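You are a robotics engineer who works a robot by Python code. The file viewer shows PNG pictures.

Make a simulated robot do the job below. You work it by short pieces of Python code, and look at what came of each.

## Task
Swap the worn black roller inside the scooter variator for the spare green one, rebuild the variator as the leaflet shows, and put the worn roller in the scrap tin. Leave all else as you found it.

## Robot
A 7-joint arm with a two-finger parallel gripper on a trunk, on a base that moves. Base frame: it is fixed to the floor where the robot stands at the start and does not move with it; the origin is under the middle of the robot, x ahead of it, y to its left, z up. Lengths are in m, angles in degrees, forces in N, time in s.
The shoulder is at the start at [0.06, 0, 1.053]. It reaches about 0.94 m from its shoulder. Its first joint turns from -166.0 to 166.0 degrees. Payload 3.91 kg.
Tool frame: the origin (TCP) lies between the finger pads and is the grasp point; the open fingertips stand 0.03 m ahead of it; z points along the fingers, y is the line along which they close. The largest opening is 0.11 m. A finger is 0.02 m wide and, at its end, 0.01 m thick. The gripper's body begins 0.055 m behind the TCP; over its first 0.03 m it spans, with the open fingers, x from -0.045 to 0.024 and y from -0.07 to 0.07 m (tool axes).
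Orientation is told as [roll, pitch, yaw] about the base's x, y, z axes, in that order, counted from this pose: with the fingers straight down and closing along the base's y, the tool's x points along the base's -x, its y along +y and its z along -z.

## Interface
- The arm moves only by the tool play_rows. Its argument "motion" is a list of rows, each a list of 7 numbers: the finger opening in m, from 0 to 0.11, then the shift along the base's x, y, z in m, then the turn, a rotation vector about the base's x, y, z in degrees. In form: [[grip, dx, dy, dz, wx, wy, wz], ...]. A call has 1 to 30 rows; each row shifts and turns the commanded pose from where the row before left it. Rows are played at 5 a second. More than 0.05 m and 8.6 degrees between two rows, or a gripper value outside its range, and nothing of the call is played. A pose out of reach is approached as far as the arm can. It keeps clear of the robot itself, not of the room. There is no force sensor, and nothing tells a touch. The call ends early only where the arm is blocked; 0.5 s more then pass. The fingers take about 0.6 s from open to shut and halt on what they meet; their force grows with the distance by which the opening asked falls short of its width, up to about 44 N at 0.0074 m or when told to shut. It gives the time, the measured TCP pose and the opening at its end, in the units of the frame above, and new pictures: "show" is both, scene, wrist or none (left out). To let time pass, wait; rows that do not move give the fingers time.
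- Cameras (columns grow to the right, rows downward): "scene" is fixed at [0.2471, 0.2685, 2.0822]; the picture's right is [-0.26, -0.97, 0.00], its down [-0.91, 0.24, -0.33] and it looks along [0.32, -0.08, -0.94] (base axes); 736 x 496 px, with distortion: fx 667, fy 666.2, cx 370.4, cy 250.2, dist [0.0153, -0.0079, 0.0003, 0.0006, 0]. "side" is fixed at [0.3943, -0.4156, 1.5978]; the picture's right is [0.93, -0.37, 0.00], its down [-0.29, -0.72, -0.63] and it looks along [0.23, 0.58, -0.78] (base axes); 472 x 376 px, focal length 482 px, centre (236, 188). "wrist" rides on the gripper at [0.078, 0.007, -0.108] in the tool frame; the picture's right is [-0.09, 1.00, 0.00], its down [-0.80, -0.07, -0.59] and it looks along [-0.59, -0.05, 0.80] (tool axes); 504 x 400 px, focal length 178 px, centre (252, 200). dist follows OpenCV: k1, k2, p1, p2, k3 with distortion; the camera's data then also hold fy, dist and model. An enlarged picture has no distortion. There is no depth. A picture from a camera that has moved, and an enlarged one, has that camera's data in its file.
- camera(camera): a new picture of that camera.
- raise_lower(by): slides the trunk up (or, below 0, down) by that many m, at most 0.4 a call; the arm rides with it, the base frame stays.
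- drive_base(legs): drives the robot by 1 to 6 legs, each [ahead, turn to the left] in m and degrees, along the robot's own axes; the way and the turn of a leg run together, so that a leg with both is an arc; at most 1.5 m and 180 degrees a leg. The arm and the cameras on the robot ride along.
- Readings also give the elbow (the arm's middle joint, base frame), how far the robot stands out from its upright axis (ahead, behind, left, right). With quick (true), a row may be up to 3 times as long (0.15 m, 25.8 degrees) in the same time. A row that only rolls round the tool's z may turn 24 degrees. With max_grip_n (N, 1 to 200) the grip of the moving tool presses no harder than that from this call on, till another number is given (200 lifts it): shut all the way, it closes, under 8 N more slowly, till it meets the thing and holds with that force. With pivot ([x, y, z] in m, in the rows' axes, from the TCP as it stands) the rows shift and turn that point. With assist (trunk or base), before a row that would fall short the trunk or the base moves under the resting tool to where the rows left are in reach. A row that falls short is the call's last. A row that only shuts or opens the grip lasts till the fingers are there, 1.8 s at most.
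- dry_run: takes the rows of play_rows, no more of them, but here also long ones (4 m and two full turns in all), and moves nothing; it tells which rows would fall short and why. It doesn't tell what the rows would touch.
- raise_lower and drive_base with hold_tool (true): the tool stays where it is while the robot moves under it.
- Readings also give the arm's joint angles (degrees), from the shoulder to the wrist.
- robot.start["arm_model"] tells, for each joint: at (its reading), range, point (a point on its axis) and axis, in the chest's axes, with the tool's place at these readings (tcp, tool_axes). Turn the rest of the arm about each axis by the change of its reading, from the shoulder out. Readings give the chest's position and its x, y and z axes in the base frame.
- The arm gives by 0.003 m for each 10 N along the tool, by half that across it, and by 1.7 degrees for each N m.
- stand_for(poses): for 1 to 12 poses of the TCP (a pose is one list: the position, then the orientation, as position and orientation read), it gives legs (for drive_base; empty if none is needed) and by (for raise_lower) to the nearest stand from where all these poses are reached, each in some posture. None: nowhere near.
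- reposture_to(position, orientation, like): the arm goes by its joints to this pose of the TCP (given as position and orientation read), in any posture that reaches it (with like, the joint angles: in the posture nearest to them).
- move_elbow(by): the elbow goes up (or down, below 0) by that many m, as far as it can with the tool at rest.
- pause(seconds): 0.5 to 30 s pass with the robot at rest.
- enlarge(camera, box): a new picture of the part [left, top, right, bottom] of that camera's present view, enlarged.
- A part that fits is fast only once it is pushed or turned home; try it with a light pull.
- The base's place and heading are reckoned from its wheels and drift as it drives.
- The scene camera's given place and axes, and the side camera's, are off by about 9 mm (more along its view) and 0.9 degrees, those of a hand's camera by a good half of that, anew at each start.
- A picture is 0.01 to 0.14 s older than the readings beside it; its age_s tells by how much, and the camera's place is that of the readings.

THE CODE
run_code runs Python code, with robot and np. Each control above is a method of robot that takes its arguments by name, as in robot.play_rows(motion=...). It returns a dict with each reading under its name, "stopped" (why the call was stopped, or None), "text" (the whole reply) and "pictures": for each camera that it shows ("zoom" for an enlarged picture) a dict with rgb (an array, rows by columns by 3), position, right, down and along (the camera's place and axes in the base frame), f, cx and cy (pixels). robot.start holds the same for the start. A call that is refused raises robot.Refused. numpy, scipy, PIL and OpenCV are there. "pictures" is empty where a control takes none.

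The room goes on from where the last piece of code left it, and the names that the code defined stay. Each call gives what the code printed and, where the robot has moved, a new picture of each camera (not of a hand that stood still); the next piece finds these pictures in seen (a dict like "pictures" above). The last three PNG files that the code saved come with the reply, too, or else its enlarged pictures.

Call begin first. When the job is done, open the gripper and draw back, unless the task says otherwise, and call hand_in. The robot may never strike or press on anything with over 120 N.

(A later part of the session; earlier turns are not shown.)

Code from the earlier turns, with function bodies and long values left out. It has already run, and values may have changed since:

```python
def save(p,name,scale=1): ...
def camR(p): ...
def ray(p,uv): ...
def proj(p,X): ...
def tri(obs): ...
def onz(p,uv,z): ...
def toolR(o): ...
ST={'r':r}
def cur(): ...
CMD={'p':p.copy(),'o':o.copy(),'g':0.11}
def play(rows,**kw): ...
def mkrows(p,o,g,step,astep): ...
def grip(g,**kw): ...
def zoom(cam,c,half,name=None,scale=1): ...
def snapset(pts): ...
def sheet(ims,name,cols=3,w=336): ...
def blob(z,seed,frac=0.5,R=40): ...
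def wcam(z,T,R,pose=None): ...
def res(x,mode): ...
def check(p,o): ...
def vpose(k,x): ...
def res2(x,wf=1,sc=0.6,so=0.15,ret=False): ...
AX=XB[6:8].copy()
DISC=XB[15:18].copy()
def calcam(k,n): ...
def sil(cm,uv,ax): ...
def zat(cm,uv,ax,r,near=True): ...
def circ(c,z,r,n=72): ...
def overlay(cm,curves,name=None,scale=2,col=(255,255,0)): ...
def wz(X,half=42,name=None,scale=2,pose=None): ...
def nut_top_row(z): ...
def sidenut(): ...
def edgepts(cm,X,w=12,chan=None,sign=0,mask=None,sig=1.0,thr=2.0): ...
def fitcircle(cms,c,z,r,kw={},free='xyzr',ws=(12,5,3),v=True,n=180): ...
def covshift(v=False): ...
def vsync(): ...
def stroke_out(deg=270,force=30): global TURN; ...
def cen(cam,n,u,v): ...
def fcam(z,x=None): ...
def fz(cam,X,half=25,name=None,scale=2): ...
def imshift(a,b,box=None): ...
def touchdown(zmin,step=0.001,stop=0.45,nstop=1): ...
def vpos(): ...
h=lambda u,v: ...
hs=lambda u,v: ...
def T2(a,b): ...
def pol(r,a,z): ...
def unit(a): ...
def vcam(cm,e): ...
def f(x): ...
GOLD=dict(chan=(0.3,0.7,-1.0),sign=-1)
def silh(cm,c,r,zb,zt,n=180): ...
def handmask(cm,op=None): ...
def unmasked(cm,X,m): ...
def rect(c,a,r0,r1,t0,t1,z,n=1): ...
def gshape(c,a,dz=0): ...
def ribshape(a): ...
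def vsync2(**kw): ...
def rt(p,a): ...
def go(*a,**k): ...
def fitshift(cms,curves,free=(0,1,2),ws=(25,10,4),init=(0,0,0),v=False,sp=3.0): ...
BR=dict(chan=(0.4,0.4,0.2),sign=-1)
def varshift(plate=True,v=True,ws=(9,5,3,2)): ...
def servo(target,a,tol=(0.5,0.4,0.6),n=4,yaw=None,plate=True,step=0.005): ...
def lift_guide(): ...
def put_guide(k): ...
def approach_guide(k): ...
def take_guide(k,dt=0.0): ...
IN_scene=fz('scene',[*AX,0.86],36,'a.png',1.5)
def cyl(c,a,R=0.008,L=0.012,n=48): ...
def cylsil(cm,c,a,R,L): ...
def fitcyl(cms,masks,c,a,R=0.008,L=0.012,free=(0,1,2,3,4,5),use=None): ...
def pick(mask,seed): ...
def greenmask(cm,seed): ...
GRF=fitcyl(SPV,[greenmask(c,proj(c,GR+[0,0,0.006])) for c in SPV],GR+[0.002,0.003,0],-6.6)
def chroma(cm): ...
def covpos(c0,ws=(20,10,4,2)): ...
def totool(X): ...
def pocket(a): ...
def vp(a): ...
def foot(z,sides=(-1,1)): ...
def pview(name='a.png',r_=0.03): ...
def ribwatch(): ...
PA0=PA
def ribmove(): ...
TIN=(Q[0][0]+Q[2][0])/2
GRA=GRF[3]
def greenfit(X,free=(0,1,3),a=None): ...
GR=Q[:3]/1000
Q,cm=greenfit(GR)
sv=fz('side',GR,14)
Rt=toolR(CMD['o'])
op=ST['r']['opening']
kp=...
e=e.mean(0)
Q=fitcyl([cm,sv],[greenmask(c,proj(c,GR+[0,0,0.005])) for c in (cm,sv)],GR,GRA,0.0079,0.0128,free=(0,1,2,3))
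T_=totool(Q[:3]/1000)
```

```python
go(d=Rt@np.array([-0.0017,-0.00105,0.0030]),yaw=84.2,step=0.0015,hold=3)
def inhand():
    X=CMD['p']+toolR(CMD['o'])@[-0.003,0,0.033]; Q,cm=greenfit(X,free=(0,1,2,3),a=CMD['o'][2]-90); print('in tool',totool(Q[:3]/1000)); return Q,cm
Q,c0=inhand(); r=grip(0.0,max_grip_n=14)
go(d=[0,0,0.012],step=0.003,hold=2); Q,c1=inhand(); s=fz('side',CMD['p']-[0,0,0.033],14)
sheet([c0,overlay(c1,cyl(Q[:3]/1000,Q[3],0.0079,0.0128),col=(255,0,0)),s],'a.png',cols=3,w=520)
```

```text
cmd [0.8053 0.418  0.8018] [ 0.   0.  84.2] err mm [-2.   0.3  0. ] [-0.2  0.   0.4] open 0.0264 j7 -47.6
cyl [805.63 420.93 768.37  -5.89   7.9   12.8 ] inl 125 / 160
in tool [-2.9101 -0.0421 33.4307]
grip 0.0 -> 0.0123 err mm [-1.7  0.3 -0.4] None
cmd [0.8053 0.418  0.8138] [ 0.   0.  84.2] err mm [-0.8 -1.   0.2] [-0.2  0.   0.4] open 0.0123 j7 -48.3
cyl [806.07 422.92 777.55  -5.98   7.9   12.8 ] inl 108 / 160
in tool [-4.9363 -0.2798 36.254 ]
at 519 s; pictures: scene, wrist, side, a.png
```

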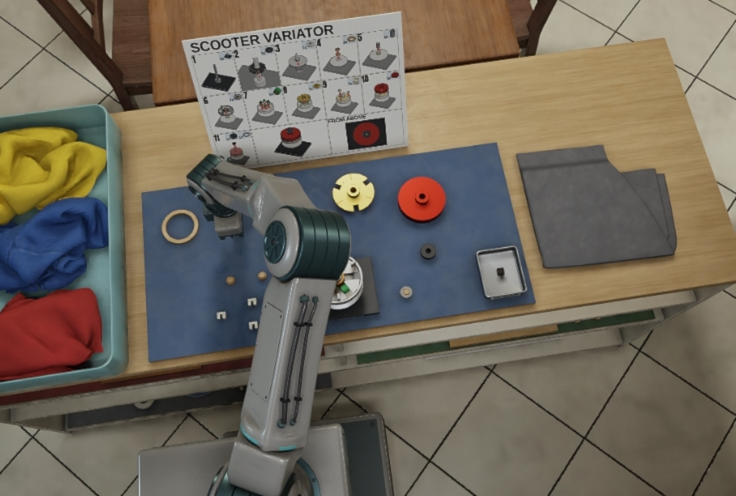

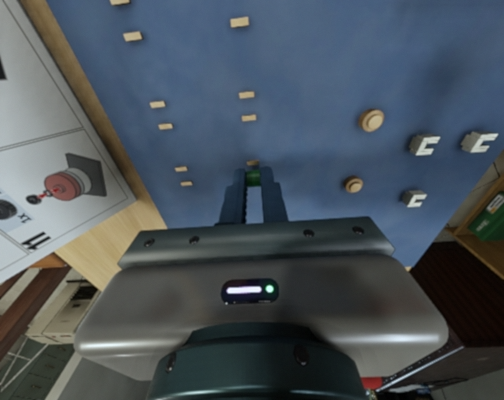

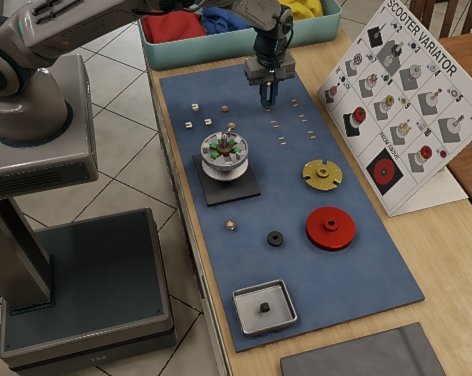

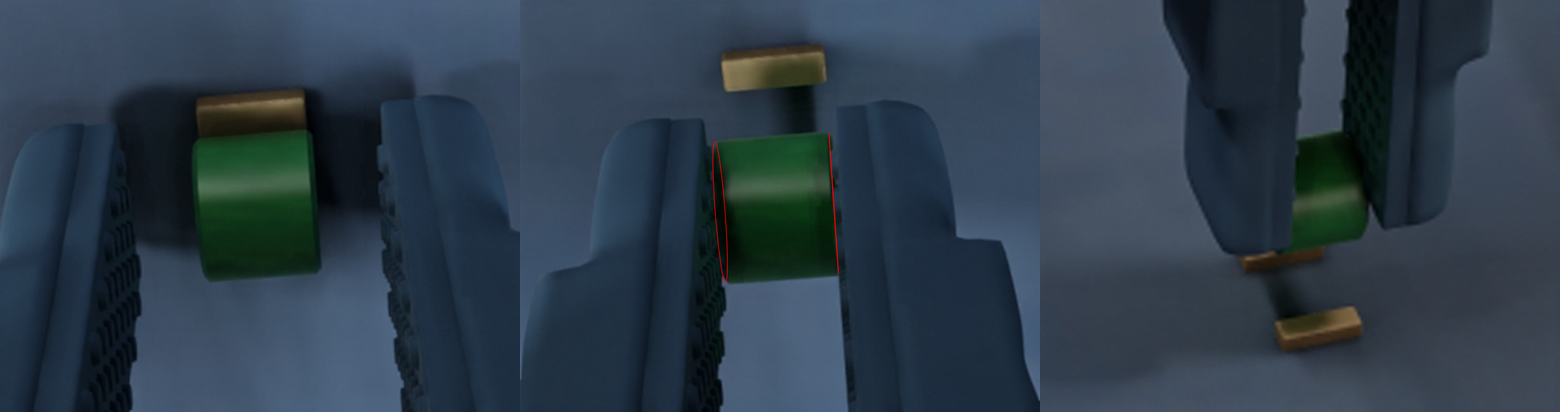

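```python
go([CMD['p'][0],CMD['p'][1],0.962],step=0.025,v=False); PA=-96.0
go(pol(0.0288,PA,0.962),yaw=PA+180,step=0.025,v=False); CMD['p']=0.5*(CMD['p']+cur()[0]); go(pol(0.0288,PA,0.94),hold=3); vsync2(plate=False)
servo(pol(0.0288,PA,0.912)-0.0008*unit(PA+90),PA,tol=(0.8,0.5,1.5),n=3,step=0.008,plate=False)
cm=wz(pol(0.03,PA,0.858),30); overlay(cm,pocket(PA),'a.png'); fz('side',pol(0.028,PA0,0.862),18,'b.png');
```

```text
cmd [0.6257 0.2176 0.94  ] [ 0.  0. 84.] err mm [-1.2  0.5  1.5] [0.  0.  0.3] open 0.0123 j7 -78.7
fit shift mm [ 1.08 -1.29 -0.82] inl 139 / 147
  at [ 29.42   0.6  913.23] err [0.62 1.4  1.23]
  at [ 28.69  -0.85 911.56] err [-0.11 -0.05 -0.44]
at 526 s; pictures: scene, wrist, side, a.png, b.png
```

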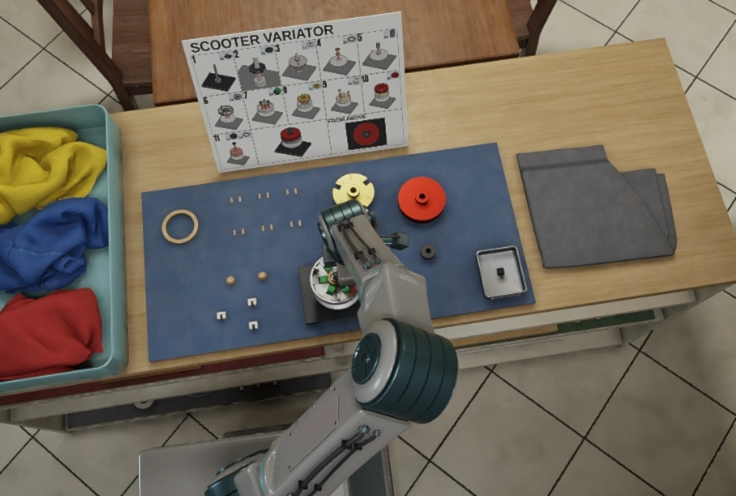

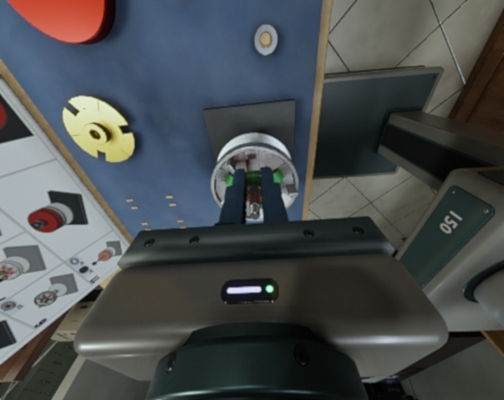

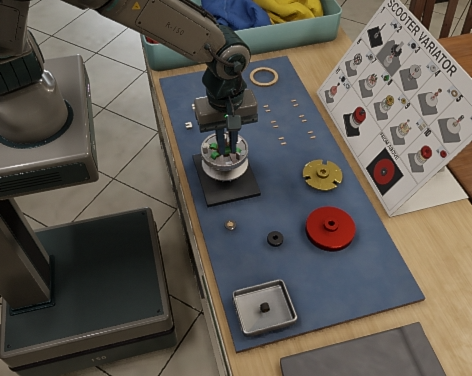

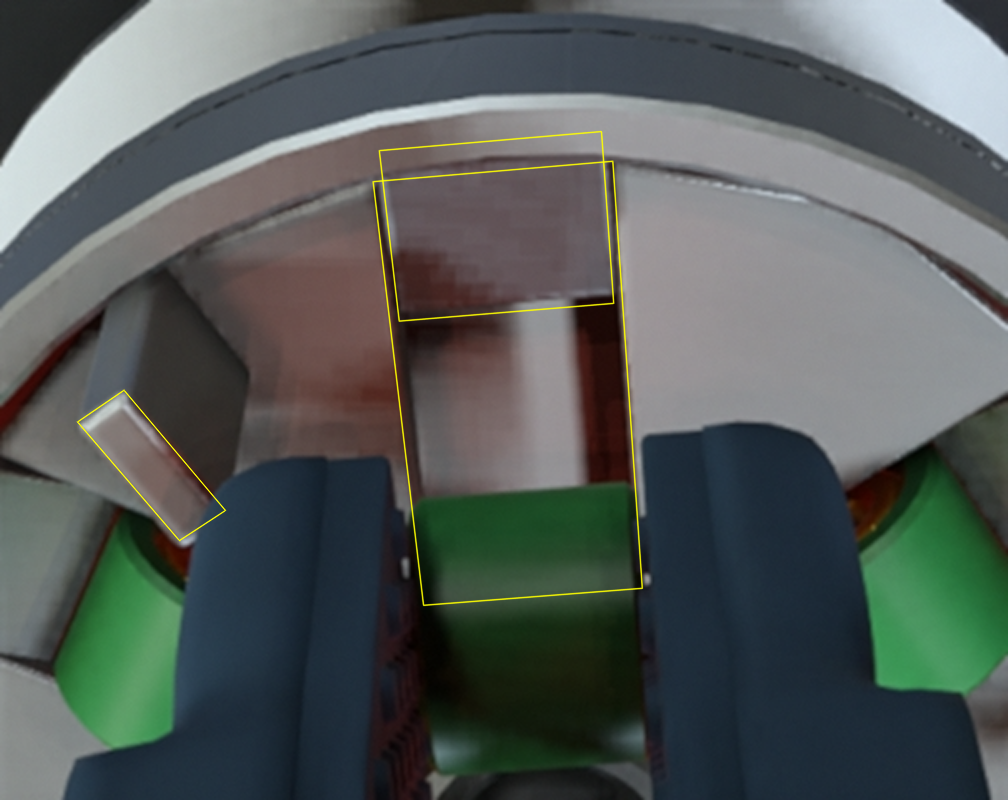

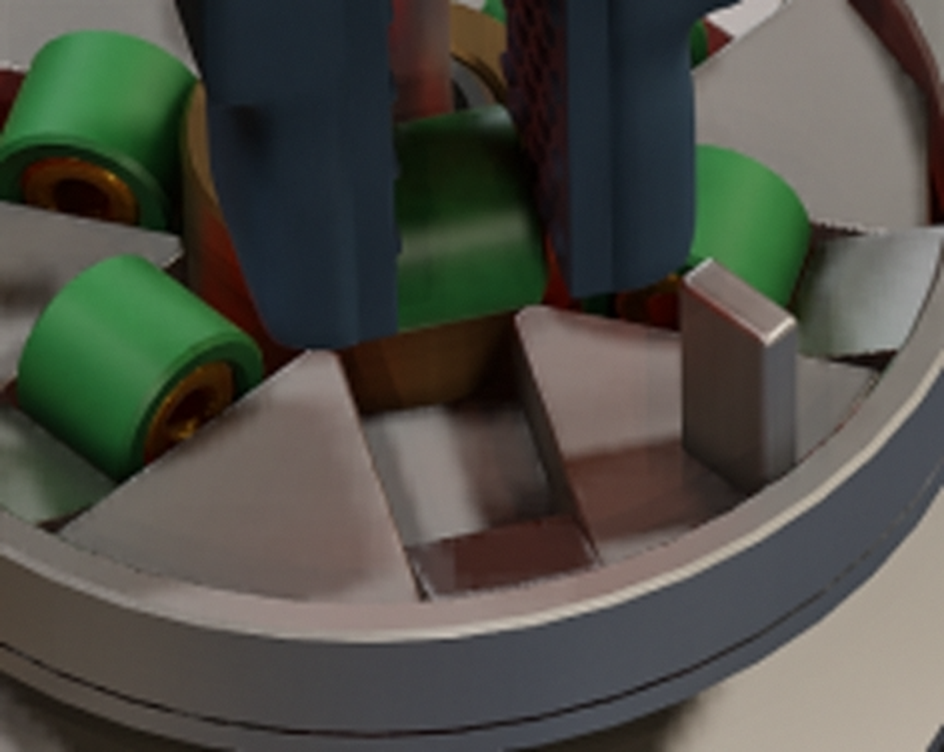

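```python
PA=-96.1; RW0=ribwatch()
servo(pol(0.0288,PA,0.9075)-0.0015*unit(PA+90),PA,tol=(0.8,0.5,1.0),n=3,step=0.003,plate=False)
servo(pol(0.0288,PA,0.8995)-0.0012*unit(PA+90),PA,tol=(0.8,0.8,1.0),n=2,step=0.002,plate=False); print(ribmove())
servo(pol(0.0288,PA,0.898)-0.00045*unit(PA+90),PA,tol=(0.6,0.25,0.8),n=5,step=0.001,plate=False); print(ribmove())
def rollfoot(z):
    Rt=toolR(CMD['o']); P=np.array([CMD['p']+Rt@[-0.003+x,y,0] for x,y in [(0.0079,-0.0064),(0.0079,0.0064),(-0.0079,0.0064),(-0.0079,-0.0064),(0.0079,-0.0064)]]); P[:,2]=z; return P
cm=wz(pol(0.03,PA,0.858),27); overlay(cm,pocket(PA)+[(rollfoot(0.8545),(0,255,255))],'a.png'); fz('side',pol(0.028,PA0,0.862),18,'b.png');
```

```text
at [ 28.3   -1.47 908.18] err [-0.5   0.03  0.68]
  at [ 28.56  -1.46 899.38] err [-0.24 -0.26 -0.12]
[ 0. -0.]
  at [ 28.76  -0.1  898.67] err [-0.04  0.35  0.67]
  at [ 28.65  -1.05 897.6 ] err [-0.15 -0.6  -0.4 ]
  at [ 28.83  -0.1  897.56] err [ 0.03  0.35 -0.44]
  at [ 28.82  -0.1  897.54] err [ 0.02  0.35 -0.46]
  at [ 28.85  -0.13 898.36] err [0.05 0.32 0.36]
[ 0.26 -0.05]
at 534 s; pictures: scene, wrist, side, a.png, b.png
```

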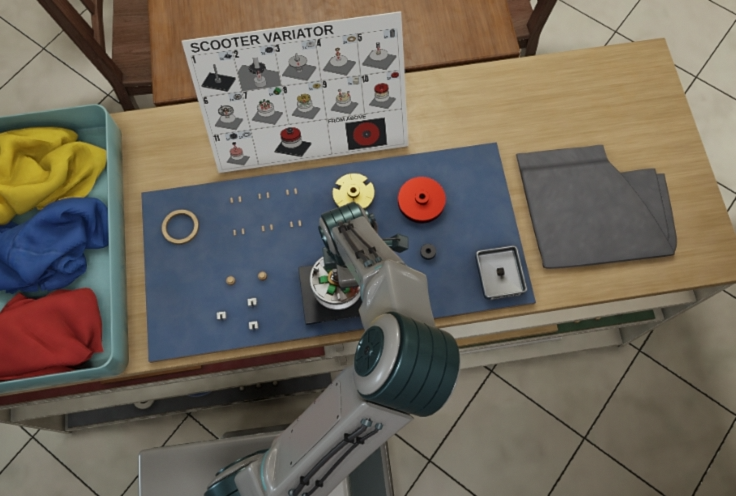

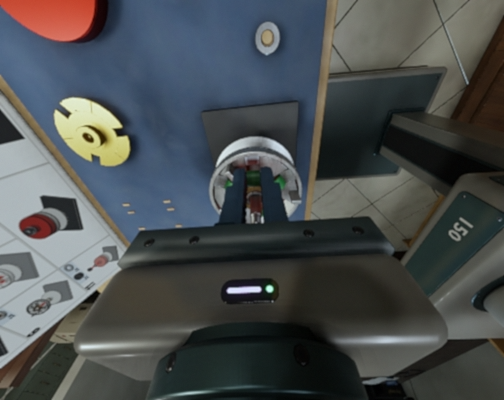

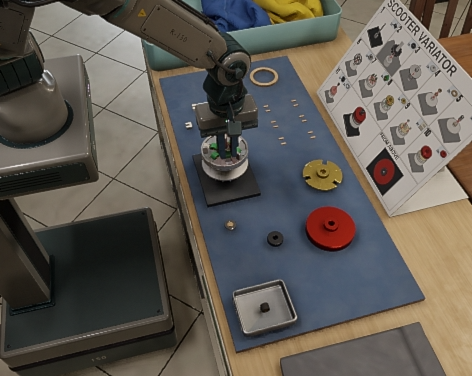

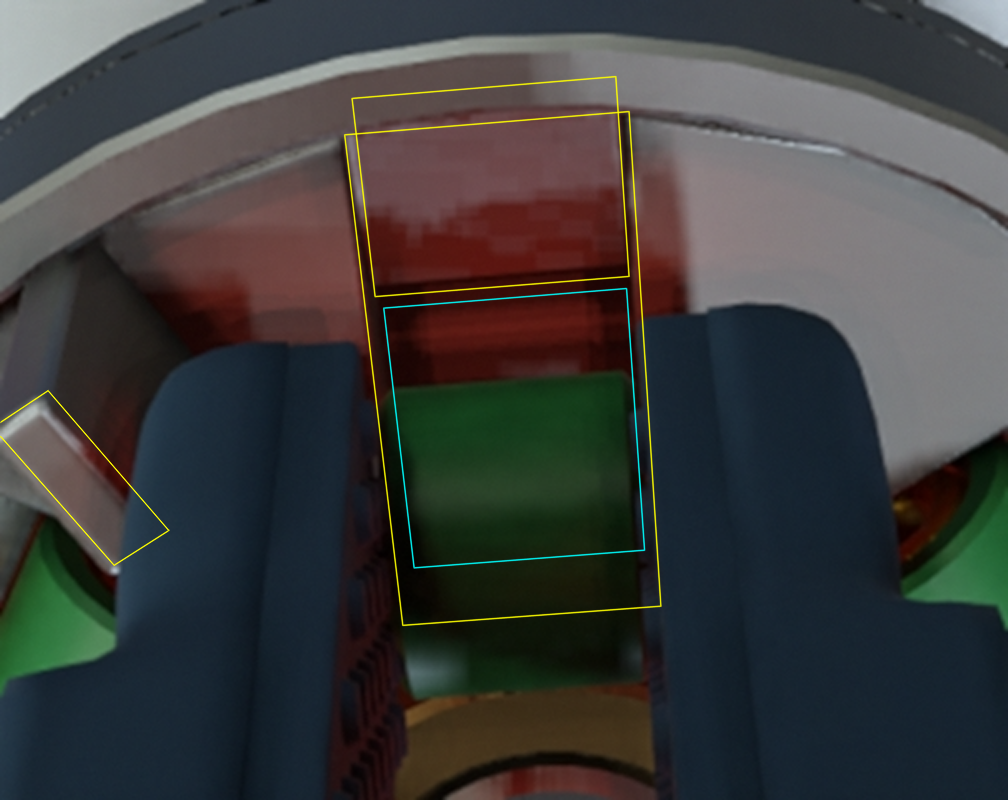

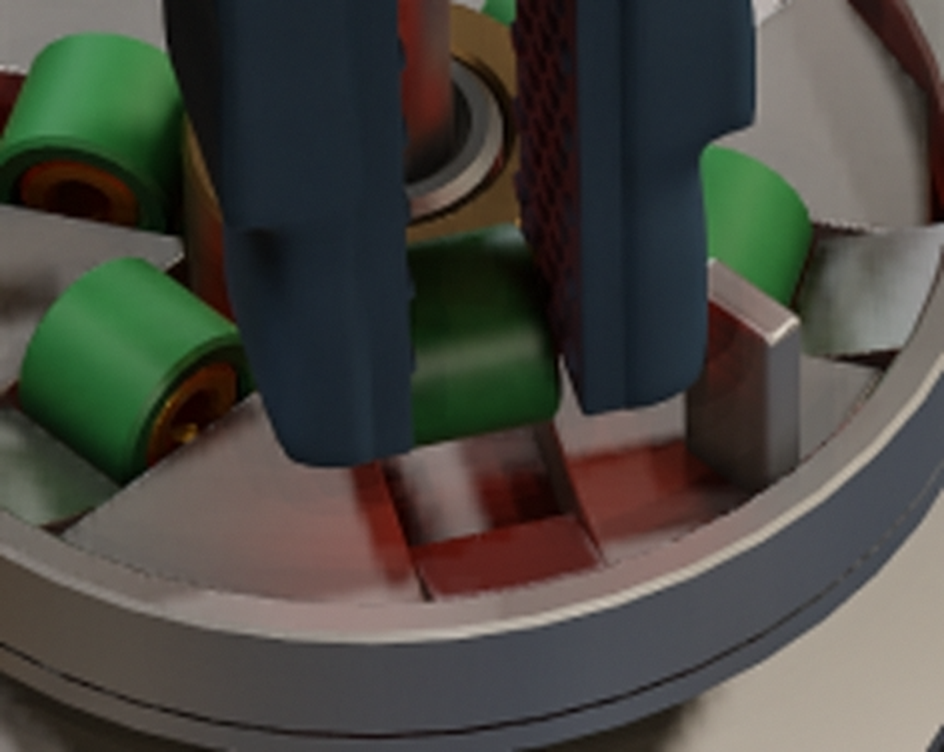

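```python
RW0=ribwatch()
go(d=0.0004*unit(PA+90),hold=2,v=False)
for i in range(11):
    go(d=[0,0,-0.0011],step=0.0006,hold=3,v=False); p=vp(PA); rm=ribmove(); print(rt(CMD['p'],PA),p,'rib mm',rm)
    if rm[1]>0.45 or p[2]<887.6 or p[1]<-0.95: break
cm=wz(pol(0.03,PA,0.858),27,name='a.png'); fz('side',pol(0.028,PA0,0.862),18,'b.png');
```

```text
[ 28.85   0.27 897.26] [ 28.84  -0.13 898.33] rib mm [-0. -0.]
[ 28.85   0.27 896.16] [ 28.84  -1.09 897.26] rib mm [-0.03 -0.07]
at 537 s; pictures: scene, wrist, side, a.png, b.png
```

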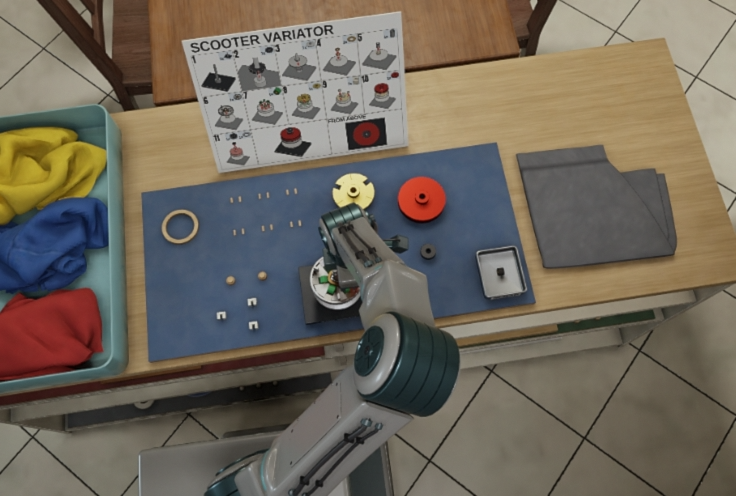

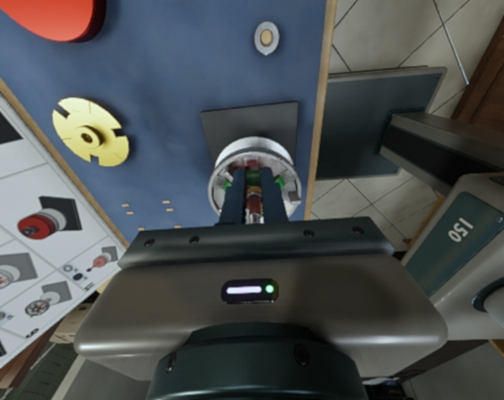

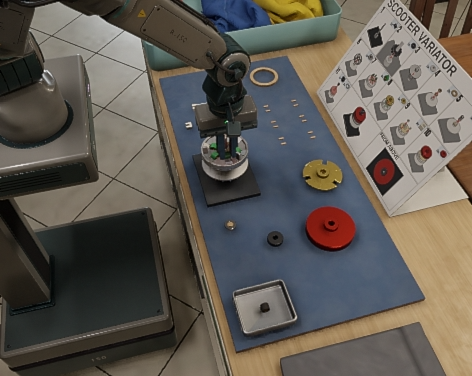

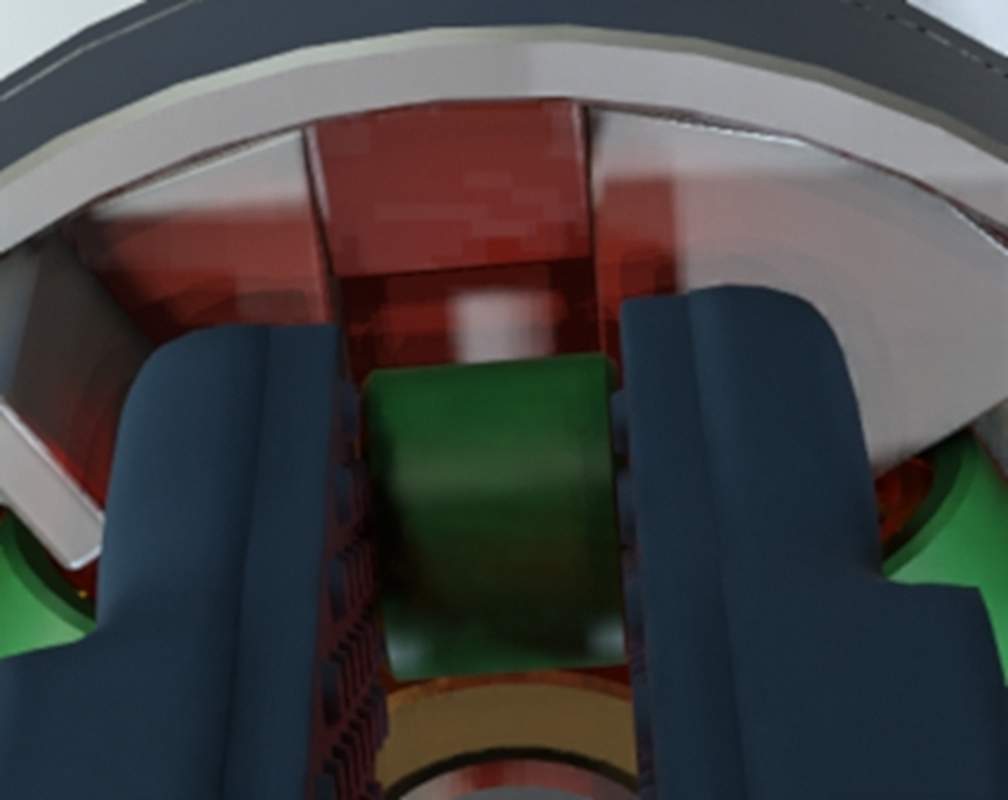

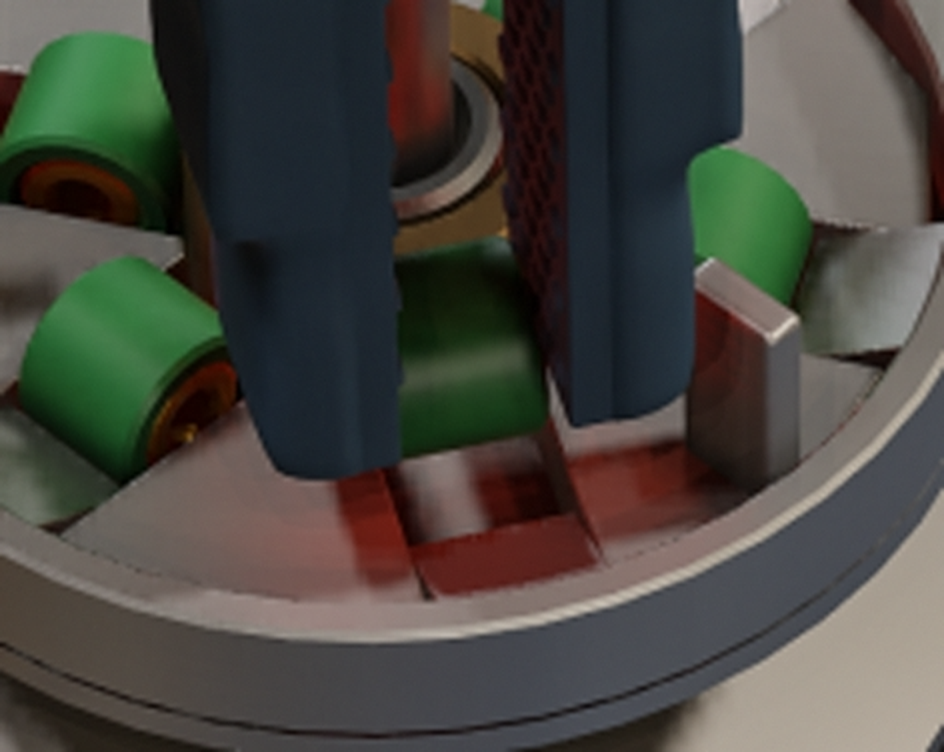

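```python
def descend(a,zend,tgt=(28.8,-0.3),tol=(0.9,0.55),step=0.0011,watch=None,meas=None,nmax=24):
    meas=meas or (lambda: vp(a)); p=meas()
    for i in range(nmax):
        er,et=p[0]-tgt[0],p[1]-tgt[1]; d=np.zeros(3)
        if abs(et)>tol[1]: d-=np.sign(et)*min(abs(et),0.45)/1000*unit(a+90)
        if abs(er)>tol[0]: d-=np.sign(er)*min(abs(er),0.6)/1000*unit(a)
        if not d.any():
            if p[2]<zend: break
            d[2]=-step
        go(d=d,step=0.0006,hold=3,v=False); p=meas(); w=watch() if watch else np.zeros(2); print(rt(CMD['p'],a),p,w)
        if w[1]>0.45: print('part is being pushed'); break
    return p
descend(PA,887.7,watch=ribmove)
cm=wz(pol(0.03,PA,0.858),27,name='a.png'); fz('side',pol(0.028,PA0,0.862),18,'b.png');
```

```text
[ 28.85   0.72 896.16] [ 28.97  -0.09 897.16] [0.02 0.  ]
[ 28.85   0.72 895.06] [ 28.93  -0.48 896.79] [ 0.02 -0.08]
[ 28.85   0.72 893.96] [ 28.96  -0.39 894.76] [ 0.03 -0.09]
[ 28.85   0.72 892.86] [ 28.94  -0.36 893.55] [ 0.04 -0.09]
[ 28.85   0.72 891.76] [ 28.98  -0.29 892.45] [-0.02 -0.07]
[ 28.85   0.72 890.66] [ 29.07  -0.33 892.6 ] [-0.02 -0.07]
[ 28.85   0.72 889.56] [ 29.15  -0.19 891.25] [-0.02 -0.07]
[ 28.85   0.72 888.46] [ 29.2   -0.17 889.73] [-0.02 -0.07]
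[ 28.85   0.72 887.36] [ 29.26  -0.14 888.82] [ 0.02 -0.01]
[ 28.85   0.72 886.26] [ 28.48  -0.07 888.72] [ 0.04 -0.03]
[ 28.85   0.72 885.16] [ 28.46  -0.09 887.28] [ 0.05 -0.01]
at 549 s; pictures: scene, wrist, side, a.png, b.png
```

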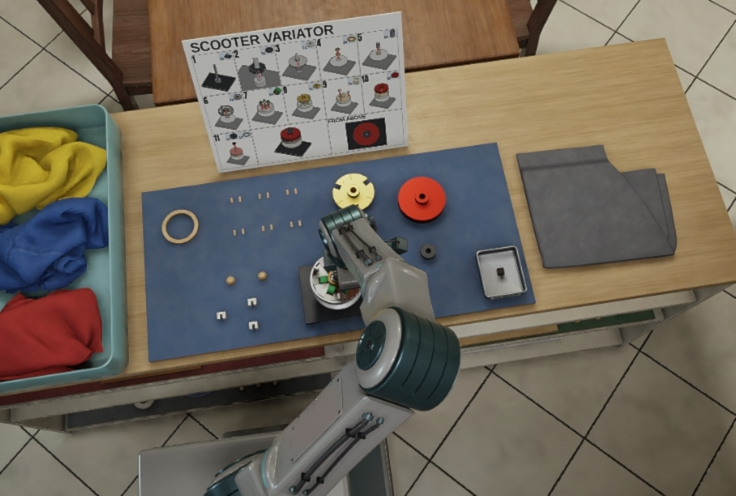

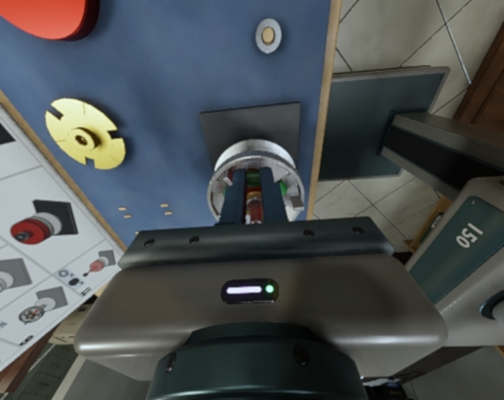

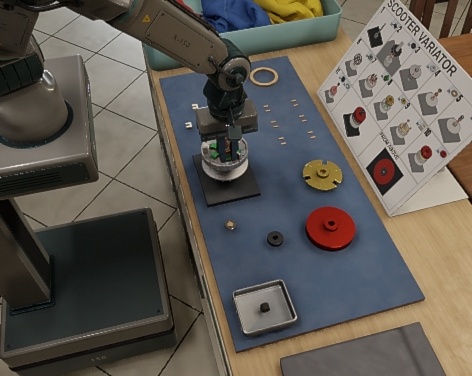

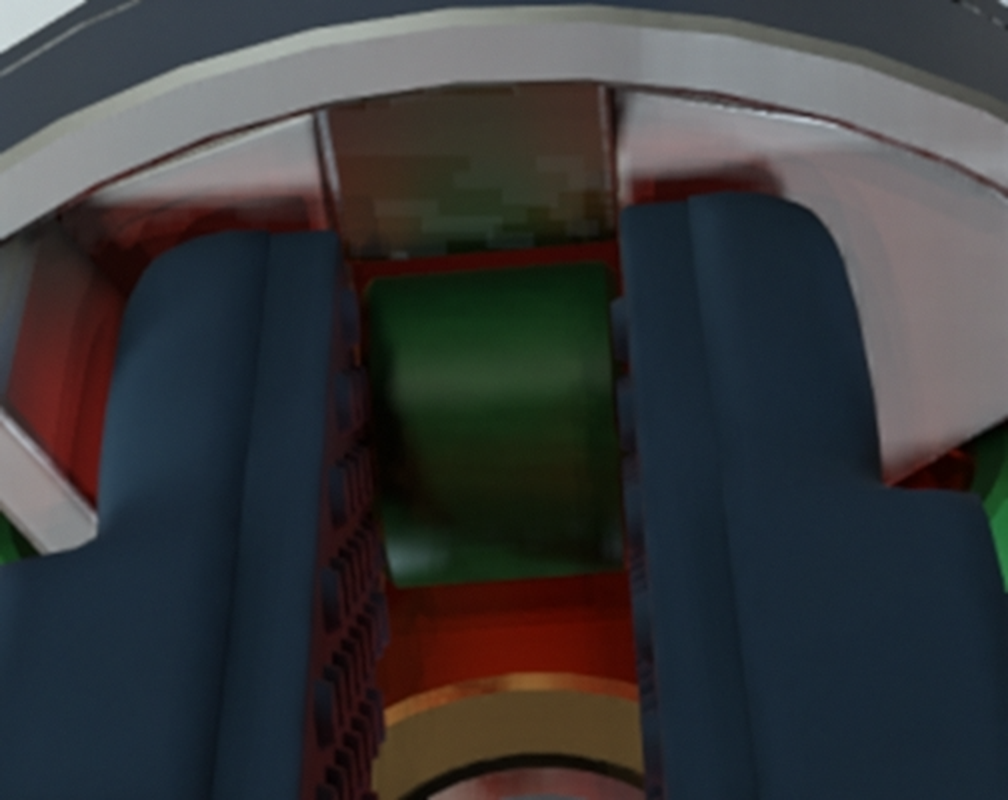

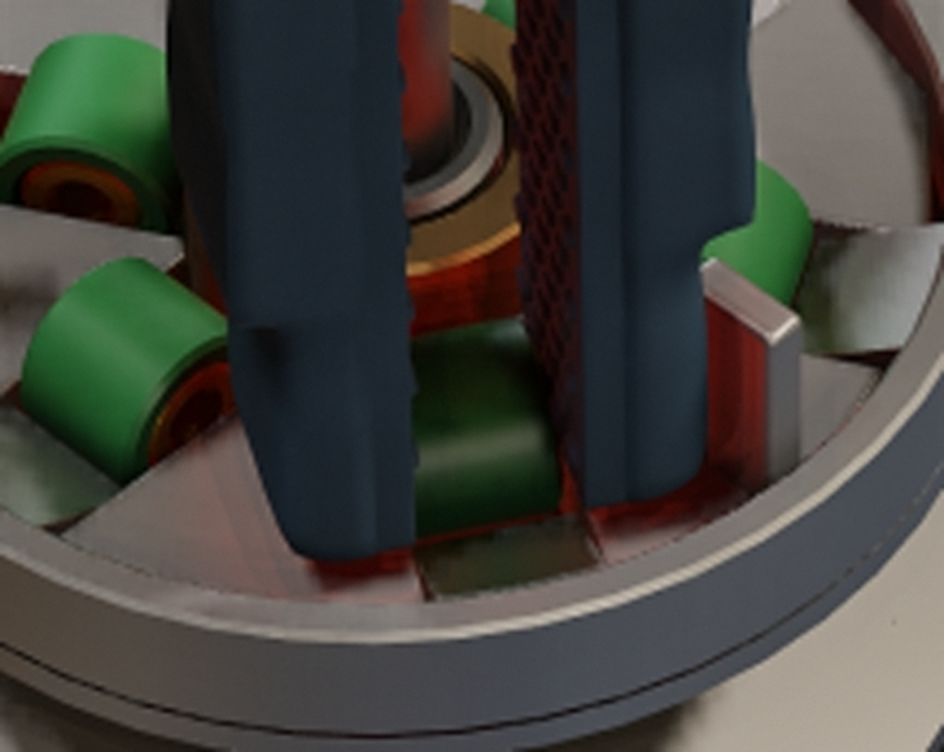

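```python
grip(0.0154); print(vp(PA),ribmove()); RW0=ribwatch(); s0=RW0
for i in range(7):
    go(d=[0,0,0.0015],step=0.0007,hold=2,v=False); rm=ribmove(); print(vp(PA),rm)
    if rm[1]<-1.0: break
s1=ribwatch(); sheet([s0,s1],'b.png',cols=2,w=700); cm=wz(pol(0.03,PA,0.858),27,name='a.png')
```

```text
grip 0.0154 -> 0.0153 err mm [-0.6  0.1 -0.4] None
[ 28.04  -0.49 887.32] [ 1.33 -0.51]
[ 28.    -0.54 888.9 ] [ 0.   -0.03]
[ 27.94  -0.49 889.77] [ 0.02 -0.02]
[ 27.94  -0.49 890.69] [ 0.03 -0.02]
[ 28.42  -0.55 892.77] [ 0.03 -0.04]
[ 27.64  -0.49 894.8 ] [ 0.03 -0.05]
[ 28.6   -0.53 895.65] [ 0.07 -0.1 ]
[ 28.78  -0.14 897.38] [ 0.44 -0.34]
at 557 s; pictures: scene, wrist, side, b.png, a.png
```

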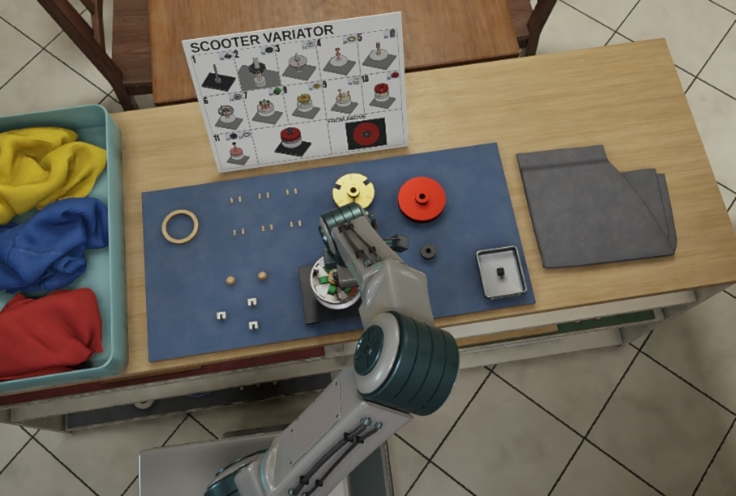

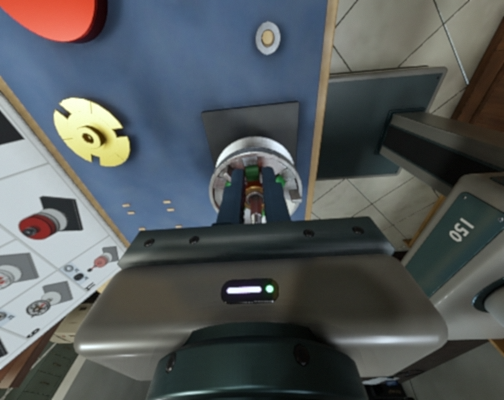

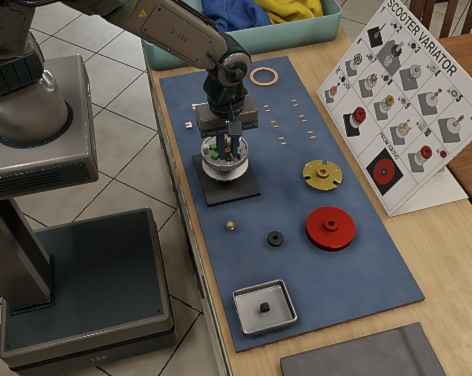

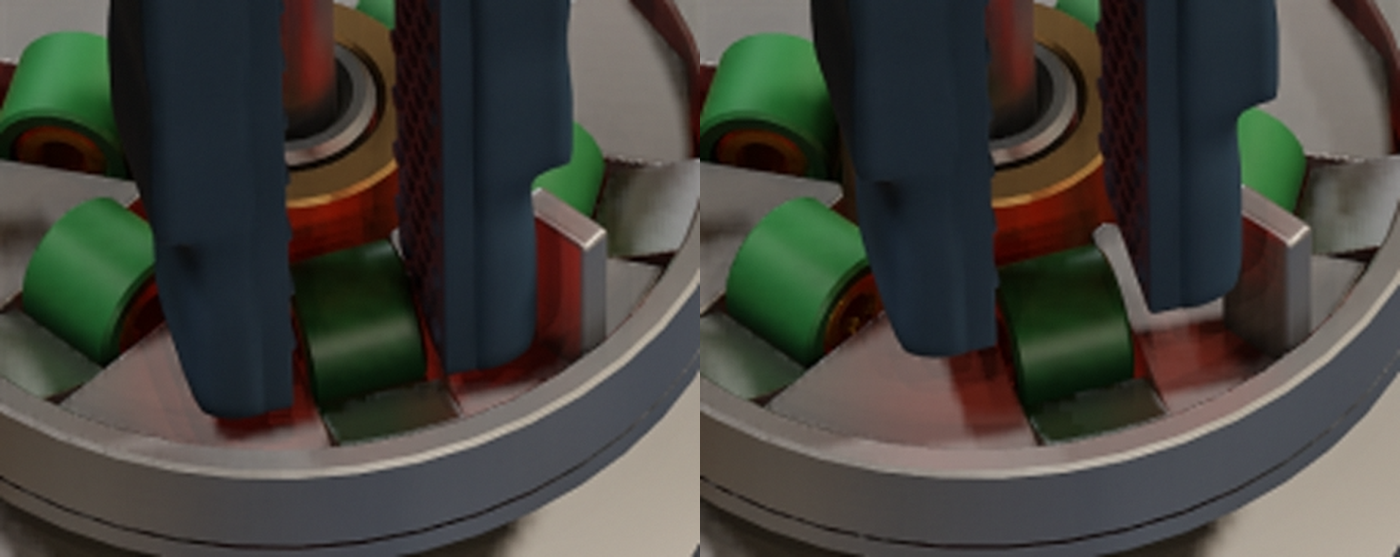

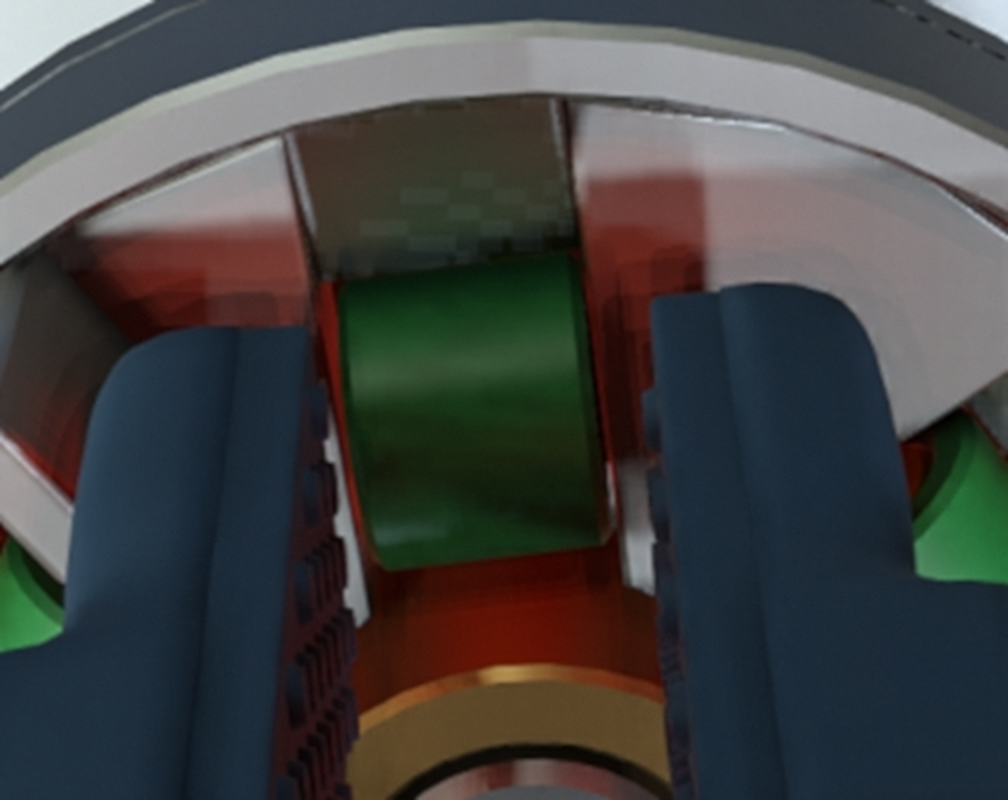

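```python
go(d=np.array([0,0,0.002])-0.002*unit(PA+90),step=0.001,v=False); go(d=[0,0,0.012],step=0.003,v=False); go(d=[0,0,0.05],step=0.015,v=False)
go([*AX,0.96],yaw=-4.5,g=0.06,v=False); go([*AX,0.94],hold=3); cm=vsync2(plate=False)
IN2=wz([*AX,0.86],56,name='b.png')
go(d=[0,0,0.02],v=False); go([0.78,0.43,0.96],hold=2)
IN2_scene=fz('scene',[*AX,0.86],36,'a.png',1.5); IN2_side=fz('side',[*AX,0.86],28,'c.png')
```

```text
cmd [0.6288 0.2463 0.94  ] [ 0.   0.  -4.5] err mm [-2.1 -0.4  0.1] [-0.1  0.   0.1] open 0.0601 j7 -0.8
fit shift mm [ 0.72  0.9  -0.57] inl 173 / 175
cmd [0.78 0.43 0.96] [ 0.   0.  -4.5] err mm [-0.4  1.  -0.7] [-0.1  0.   0.1] open 0.0601 j7 25.6
at 567 s; pictures: scene, wrist, side, b.png, a.png, c.png
```

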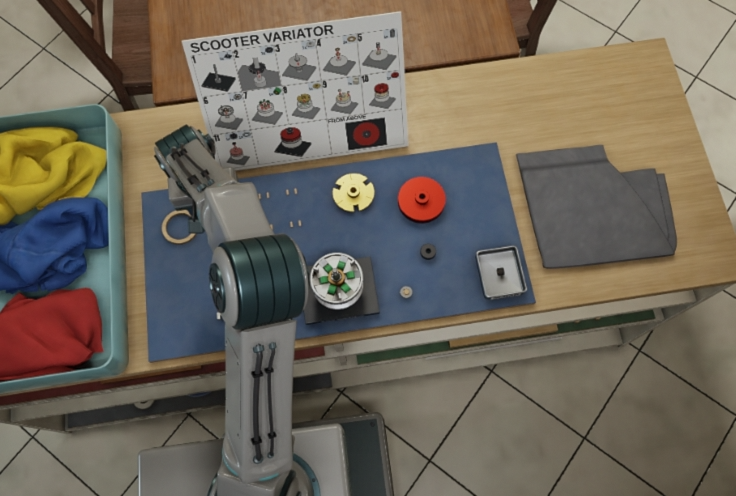

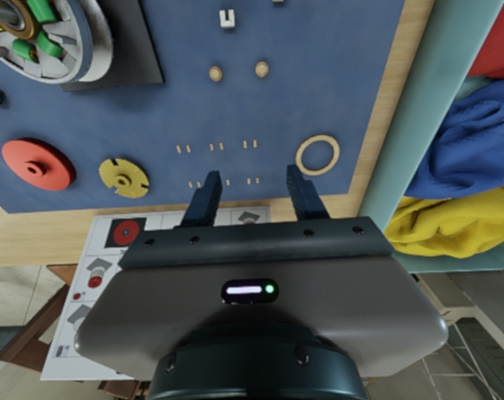

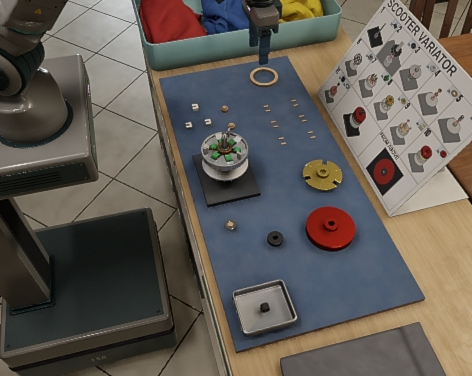

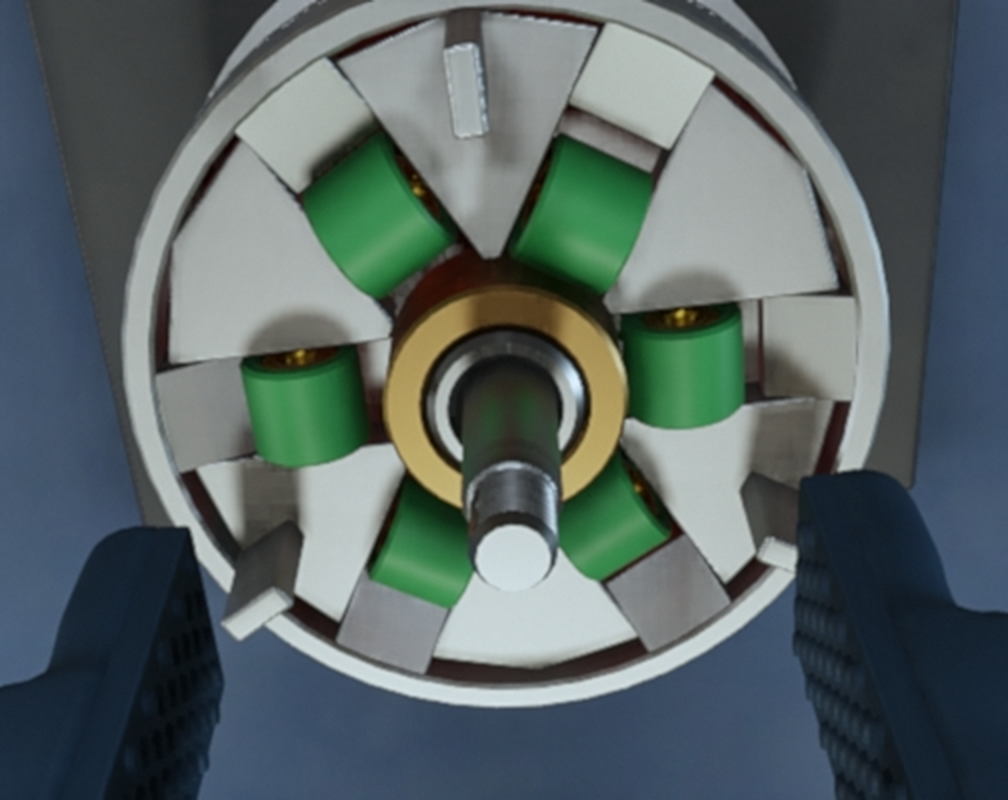

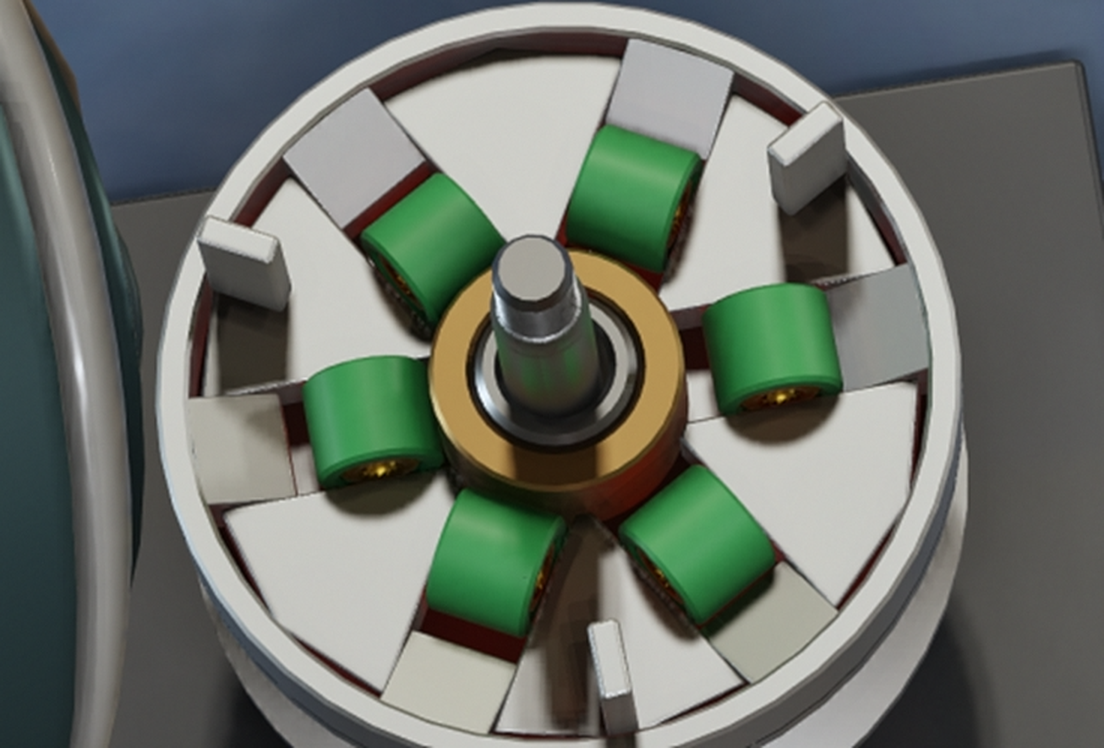

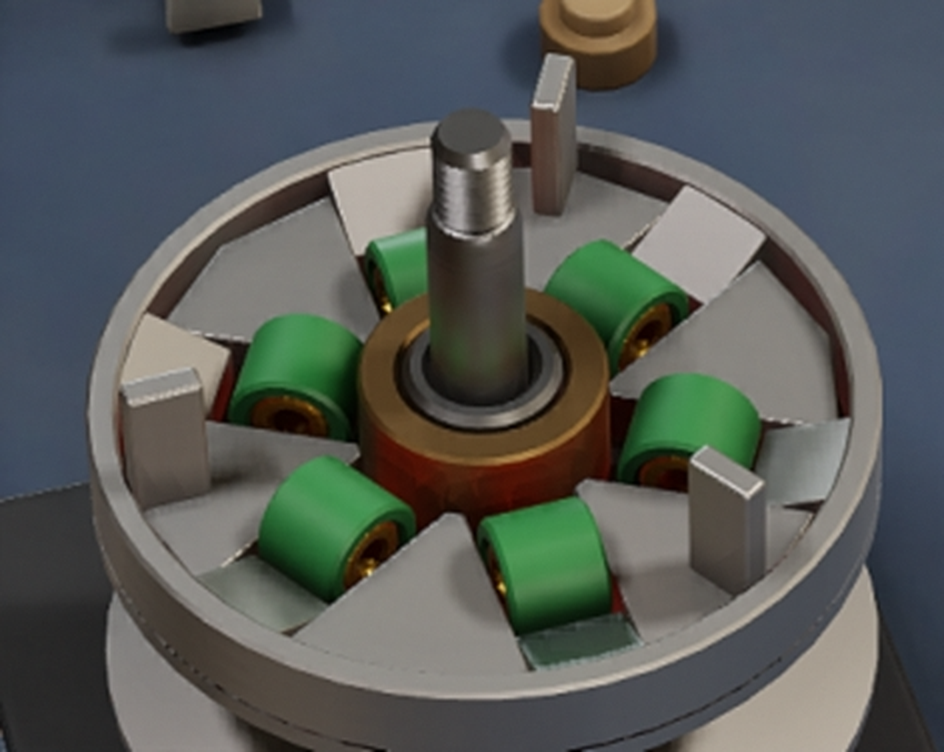

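```python
print('shaft in rim frame (wrist)',(onz(IN2,np.array((513,557))/2,0.9028)[:2]-AX)*1000)
for n,cs in [('rib1',[(444,45),(481,42),(488,134),(455,138)]),('rib2',[(222,625),(238,640),(293,602),(276,586)])]:
    X=np.mean([onz(IN2,np.array(c)/2,0.8735) for c in cs],0); q=X[:2]-AX; print(n,np.hypot(*q)*1000,np.degrees(np.arctan2(q[1],q[0])))
for nm,im in [('before',IN_scene),('now',IN2_scene)]:
    c=fitcircle(im,AX,0.8576,0.0492,BR,free='xyr',ws=(10,5,3)); t=fitcircle(im,AX,0.9028,0.004,dict(chan=(.33,.33,.33),sign=-1),free='xyr',ws=(4,3),n=40); print(nm,(c[:2]-t[:2])*1000)
    if nm=='before': cb=c
    else: print('rim moved',(c[:2]-cb[:2])*1000); ECC=c[:2]-cb[:2]
for nm,im,cen_,ribs in [('before',IN_scene,cb,[[(196,232),(208,213),(278,239),(266,258)],[(576,632),(605,628),(616,704),(587,708)],[(768,160),(828,114),(845,133),(783,178)]]),('now',IN2_scene,c,[[(196,236),(208,215),(279,240),(266,260)],[(588,625),(617,620),(632,695),(603,701)],[(767,149),(825,100),(844,118),(783,166)]])]:
    out=[]
    for cs in ribs:
        q=np.mean([onz(im,np.array(u)/1.5,0.8735) for u in cs],0)[:2]-cen_[:2]; out.append(np.degrees(np.arctan2(q[1],q[0])))
    print(nm,np.round(out,1))
go([DISC[0],DISC[1],0.96],g=0.04,v=False); go([DISC[0],DISC[1],0.85],hold=3)
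def platefit(c0,zt,v=True,ws=(20,10,4,2)):
    cm=wz([c0[0],c0[1],zt],64); m=handmask(cm); X=silh(cm,c0,0.0432,zt-0.0029,zt,240)
    d=fitshift(cm,[(X,dict(**GOLD,mask=unmasked(cm,X,m),thr=4))],ws=ws,v=v,sp=5); return np.array([c0[0],c0[1],zt])+d,cm
PLC,cm=platefit(DISC,0.773); print(PLC); overlay(cm,[circ(PLC,PLC[2],0.0432),circ(PLC,PLC[2]+0.0094,0.0134)],'a.png',col=(255,0,255));
```

```text
shaft in rim frame (wrist) [0.0646 0.44  ]
rib1 40.77657908660965 176.80786684197403
rib2 40.477360934263466 -63.11354231389686
circle mm [628.23 246.61 857.6   49.19] inl 112 / 119
circle mm [628.75 246.46 902.8    3.93] inl 41 / 41
before [-0.5176  0.1493]
circle mm [628.81 245.82 857.6   49.2 ] inl 106 / 115
circle mm [628.78 246.47 902.8    3.93] inl 41 / 41
now [ 0.034  -0.6521]
rim moved [ 0.577  -0.7939]
before [ 55.3 175.5 -64.8]
now [ 57.  177.  -63.1]
cmd [0.8326 0.1672 0.85  ] [ 0.   0.  -4.5] err mm [-2.   2.8 -2.3] [0. 0. 0.] open 0.0411 j7 -0.5
fit shift mm [-0.62 -1.66  4.03] inl 167 / 174
[0.832  0.1656 0.777 ]
at 571 s; pictures: scene, wrist, side, a.png
```

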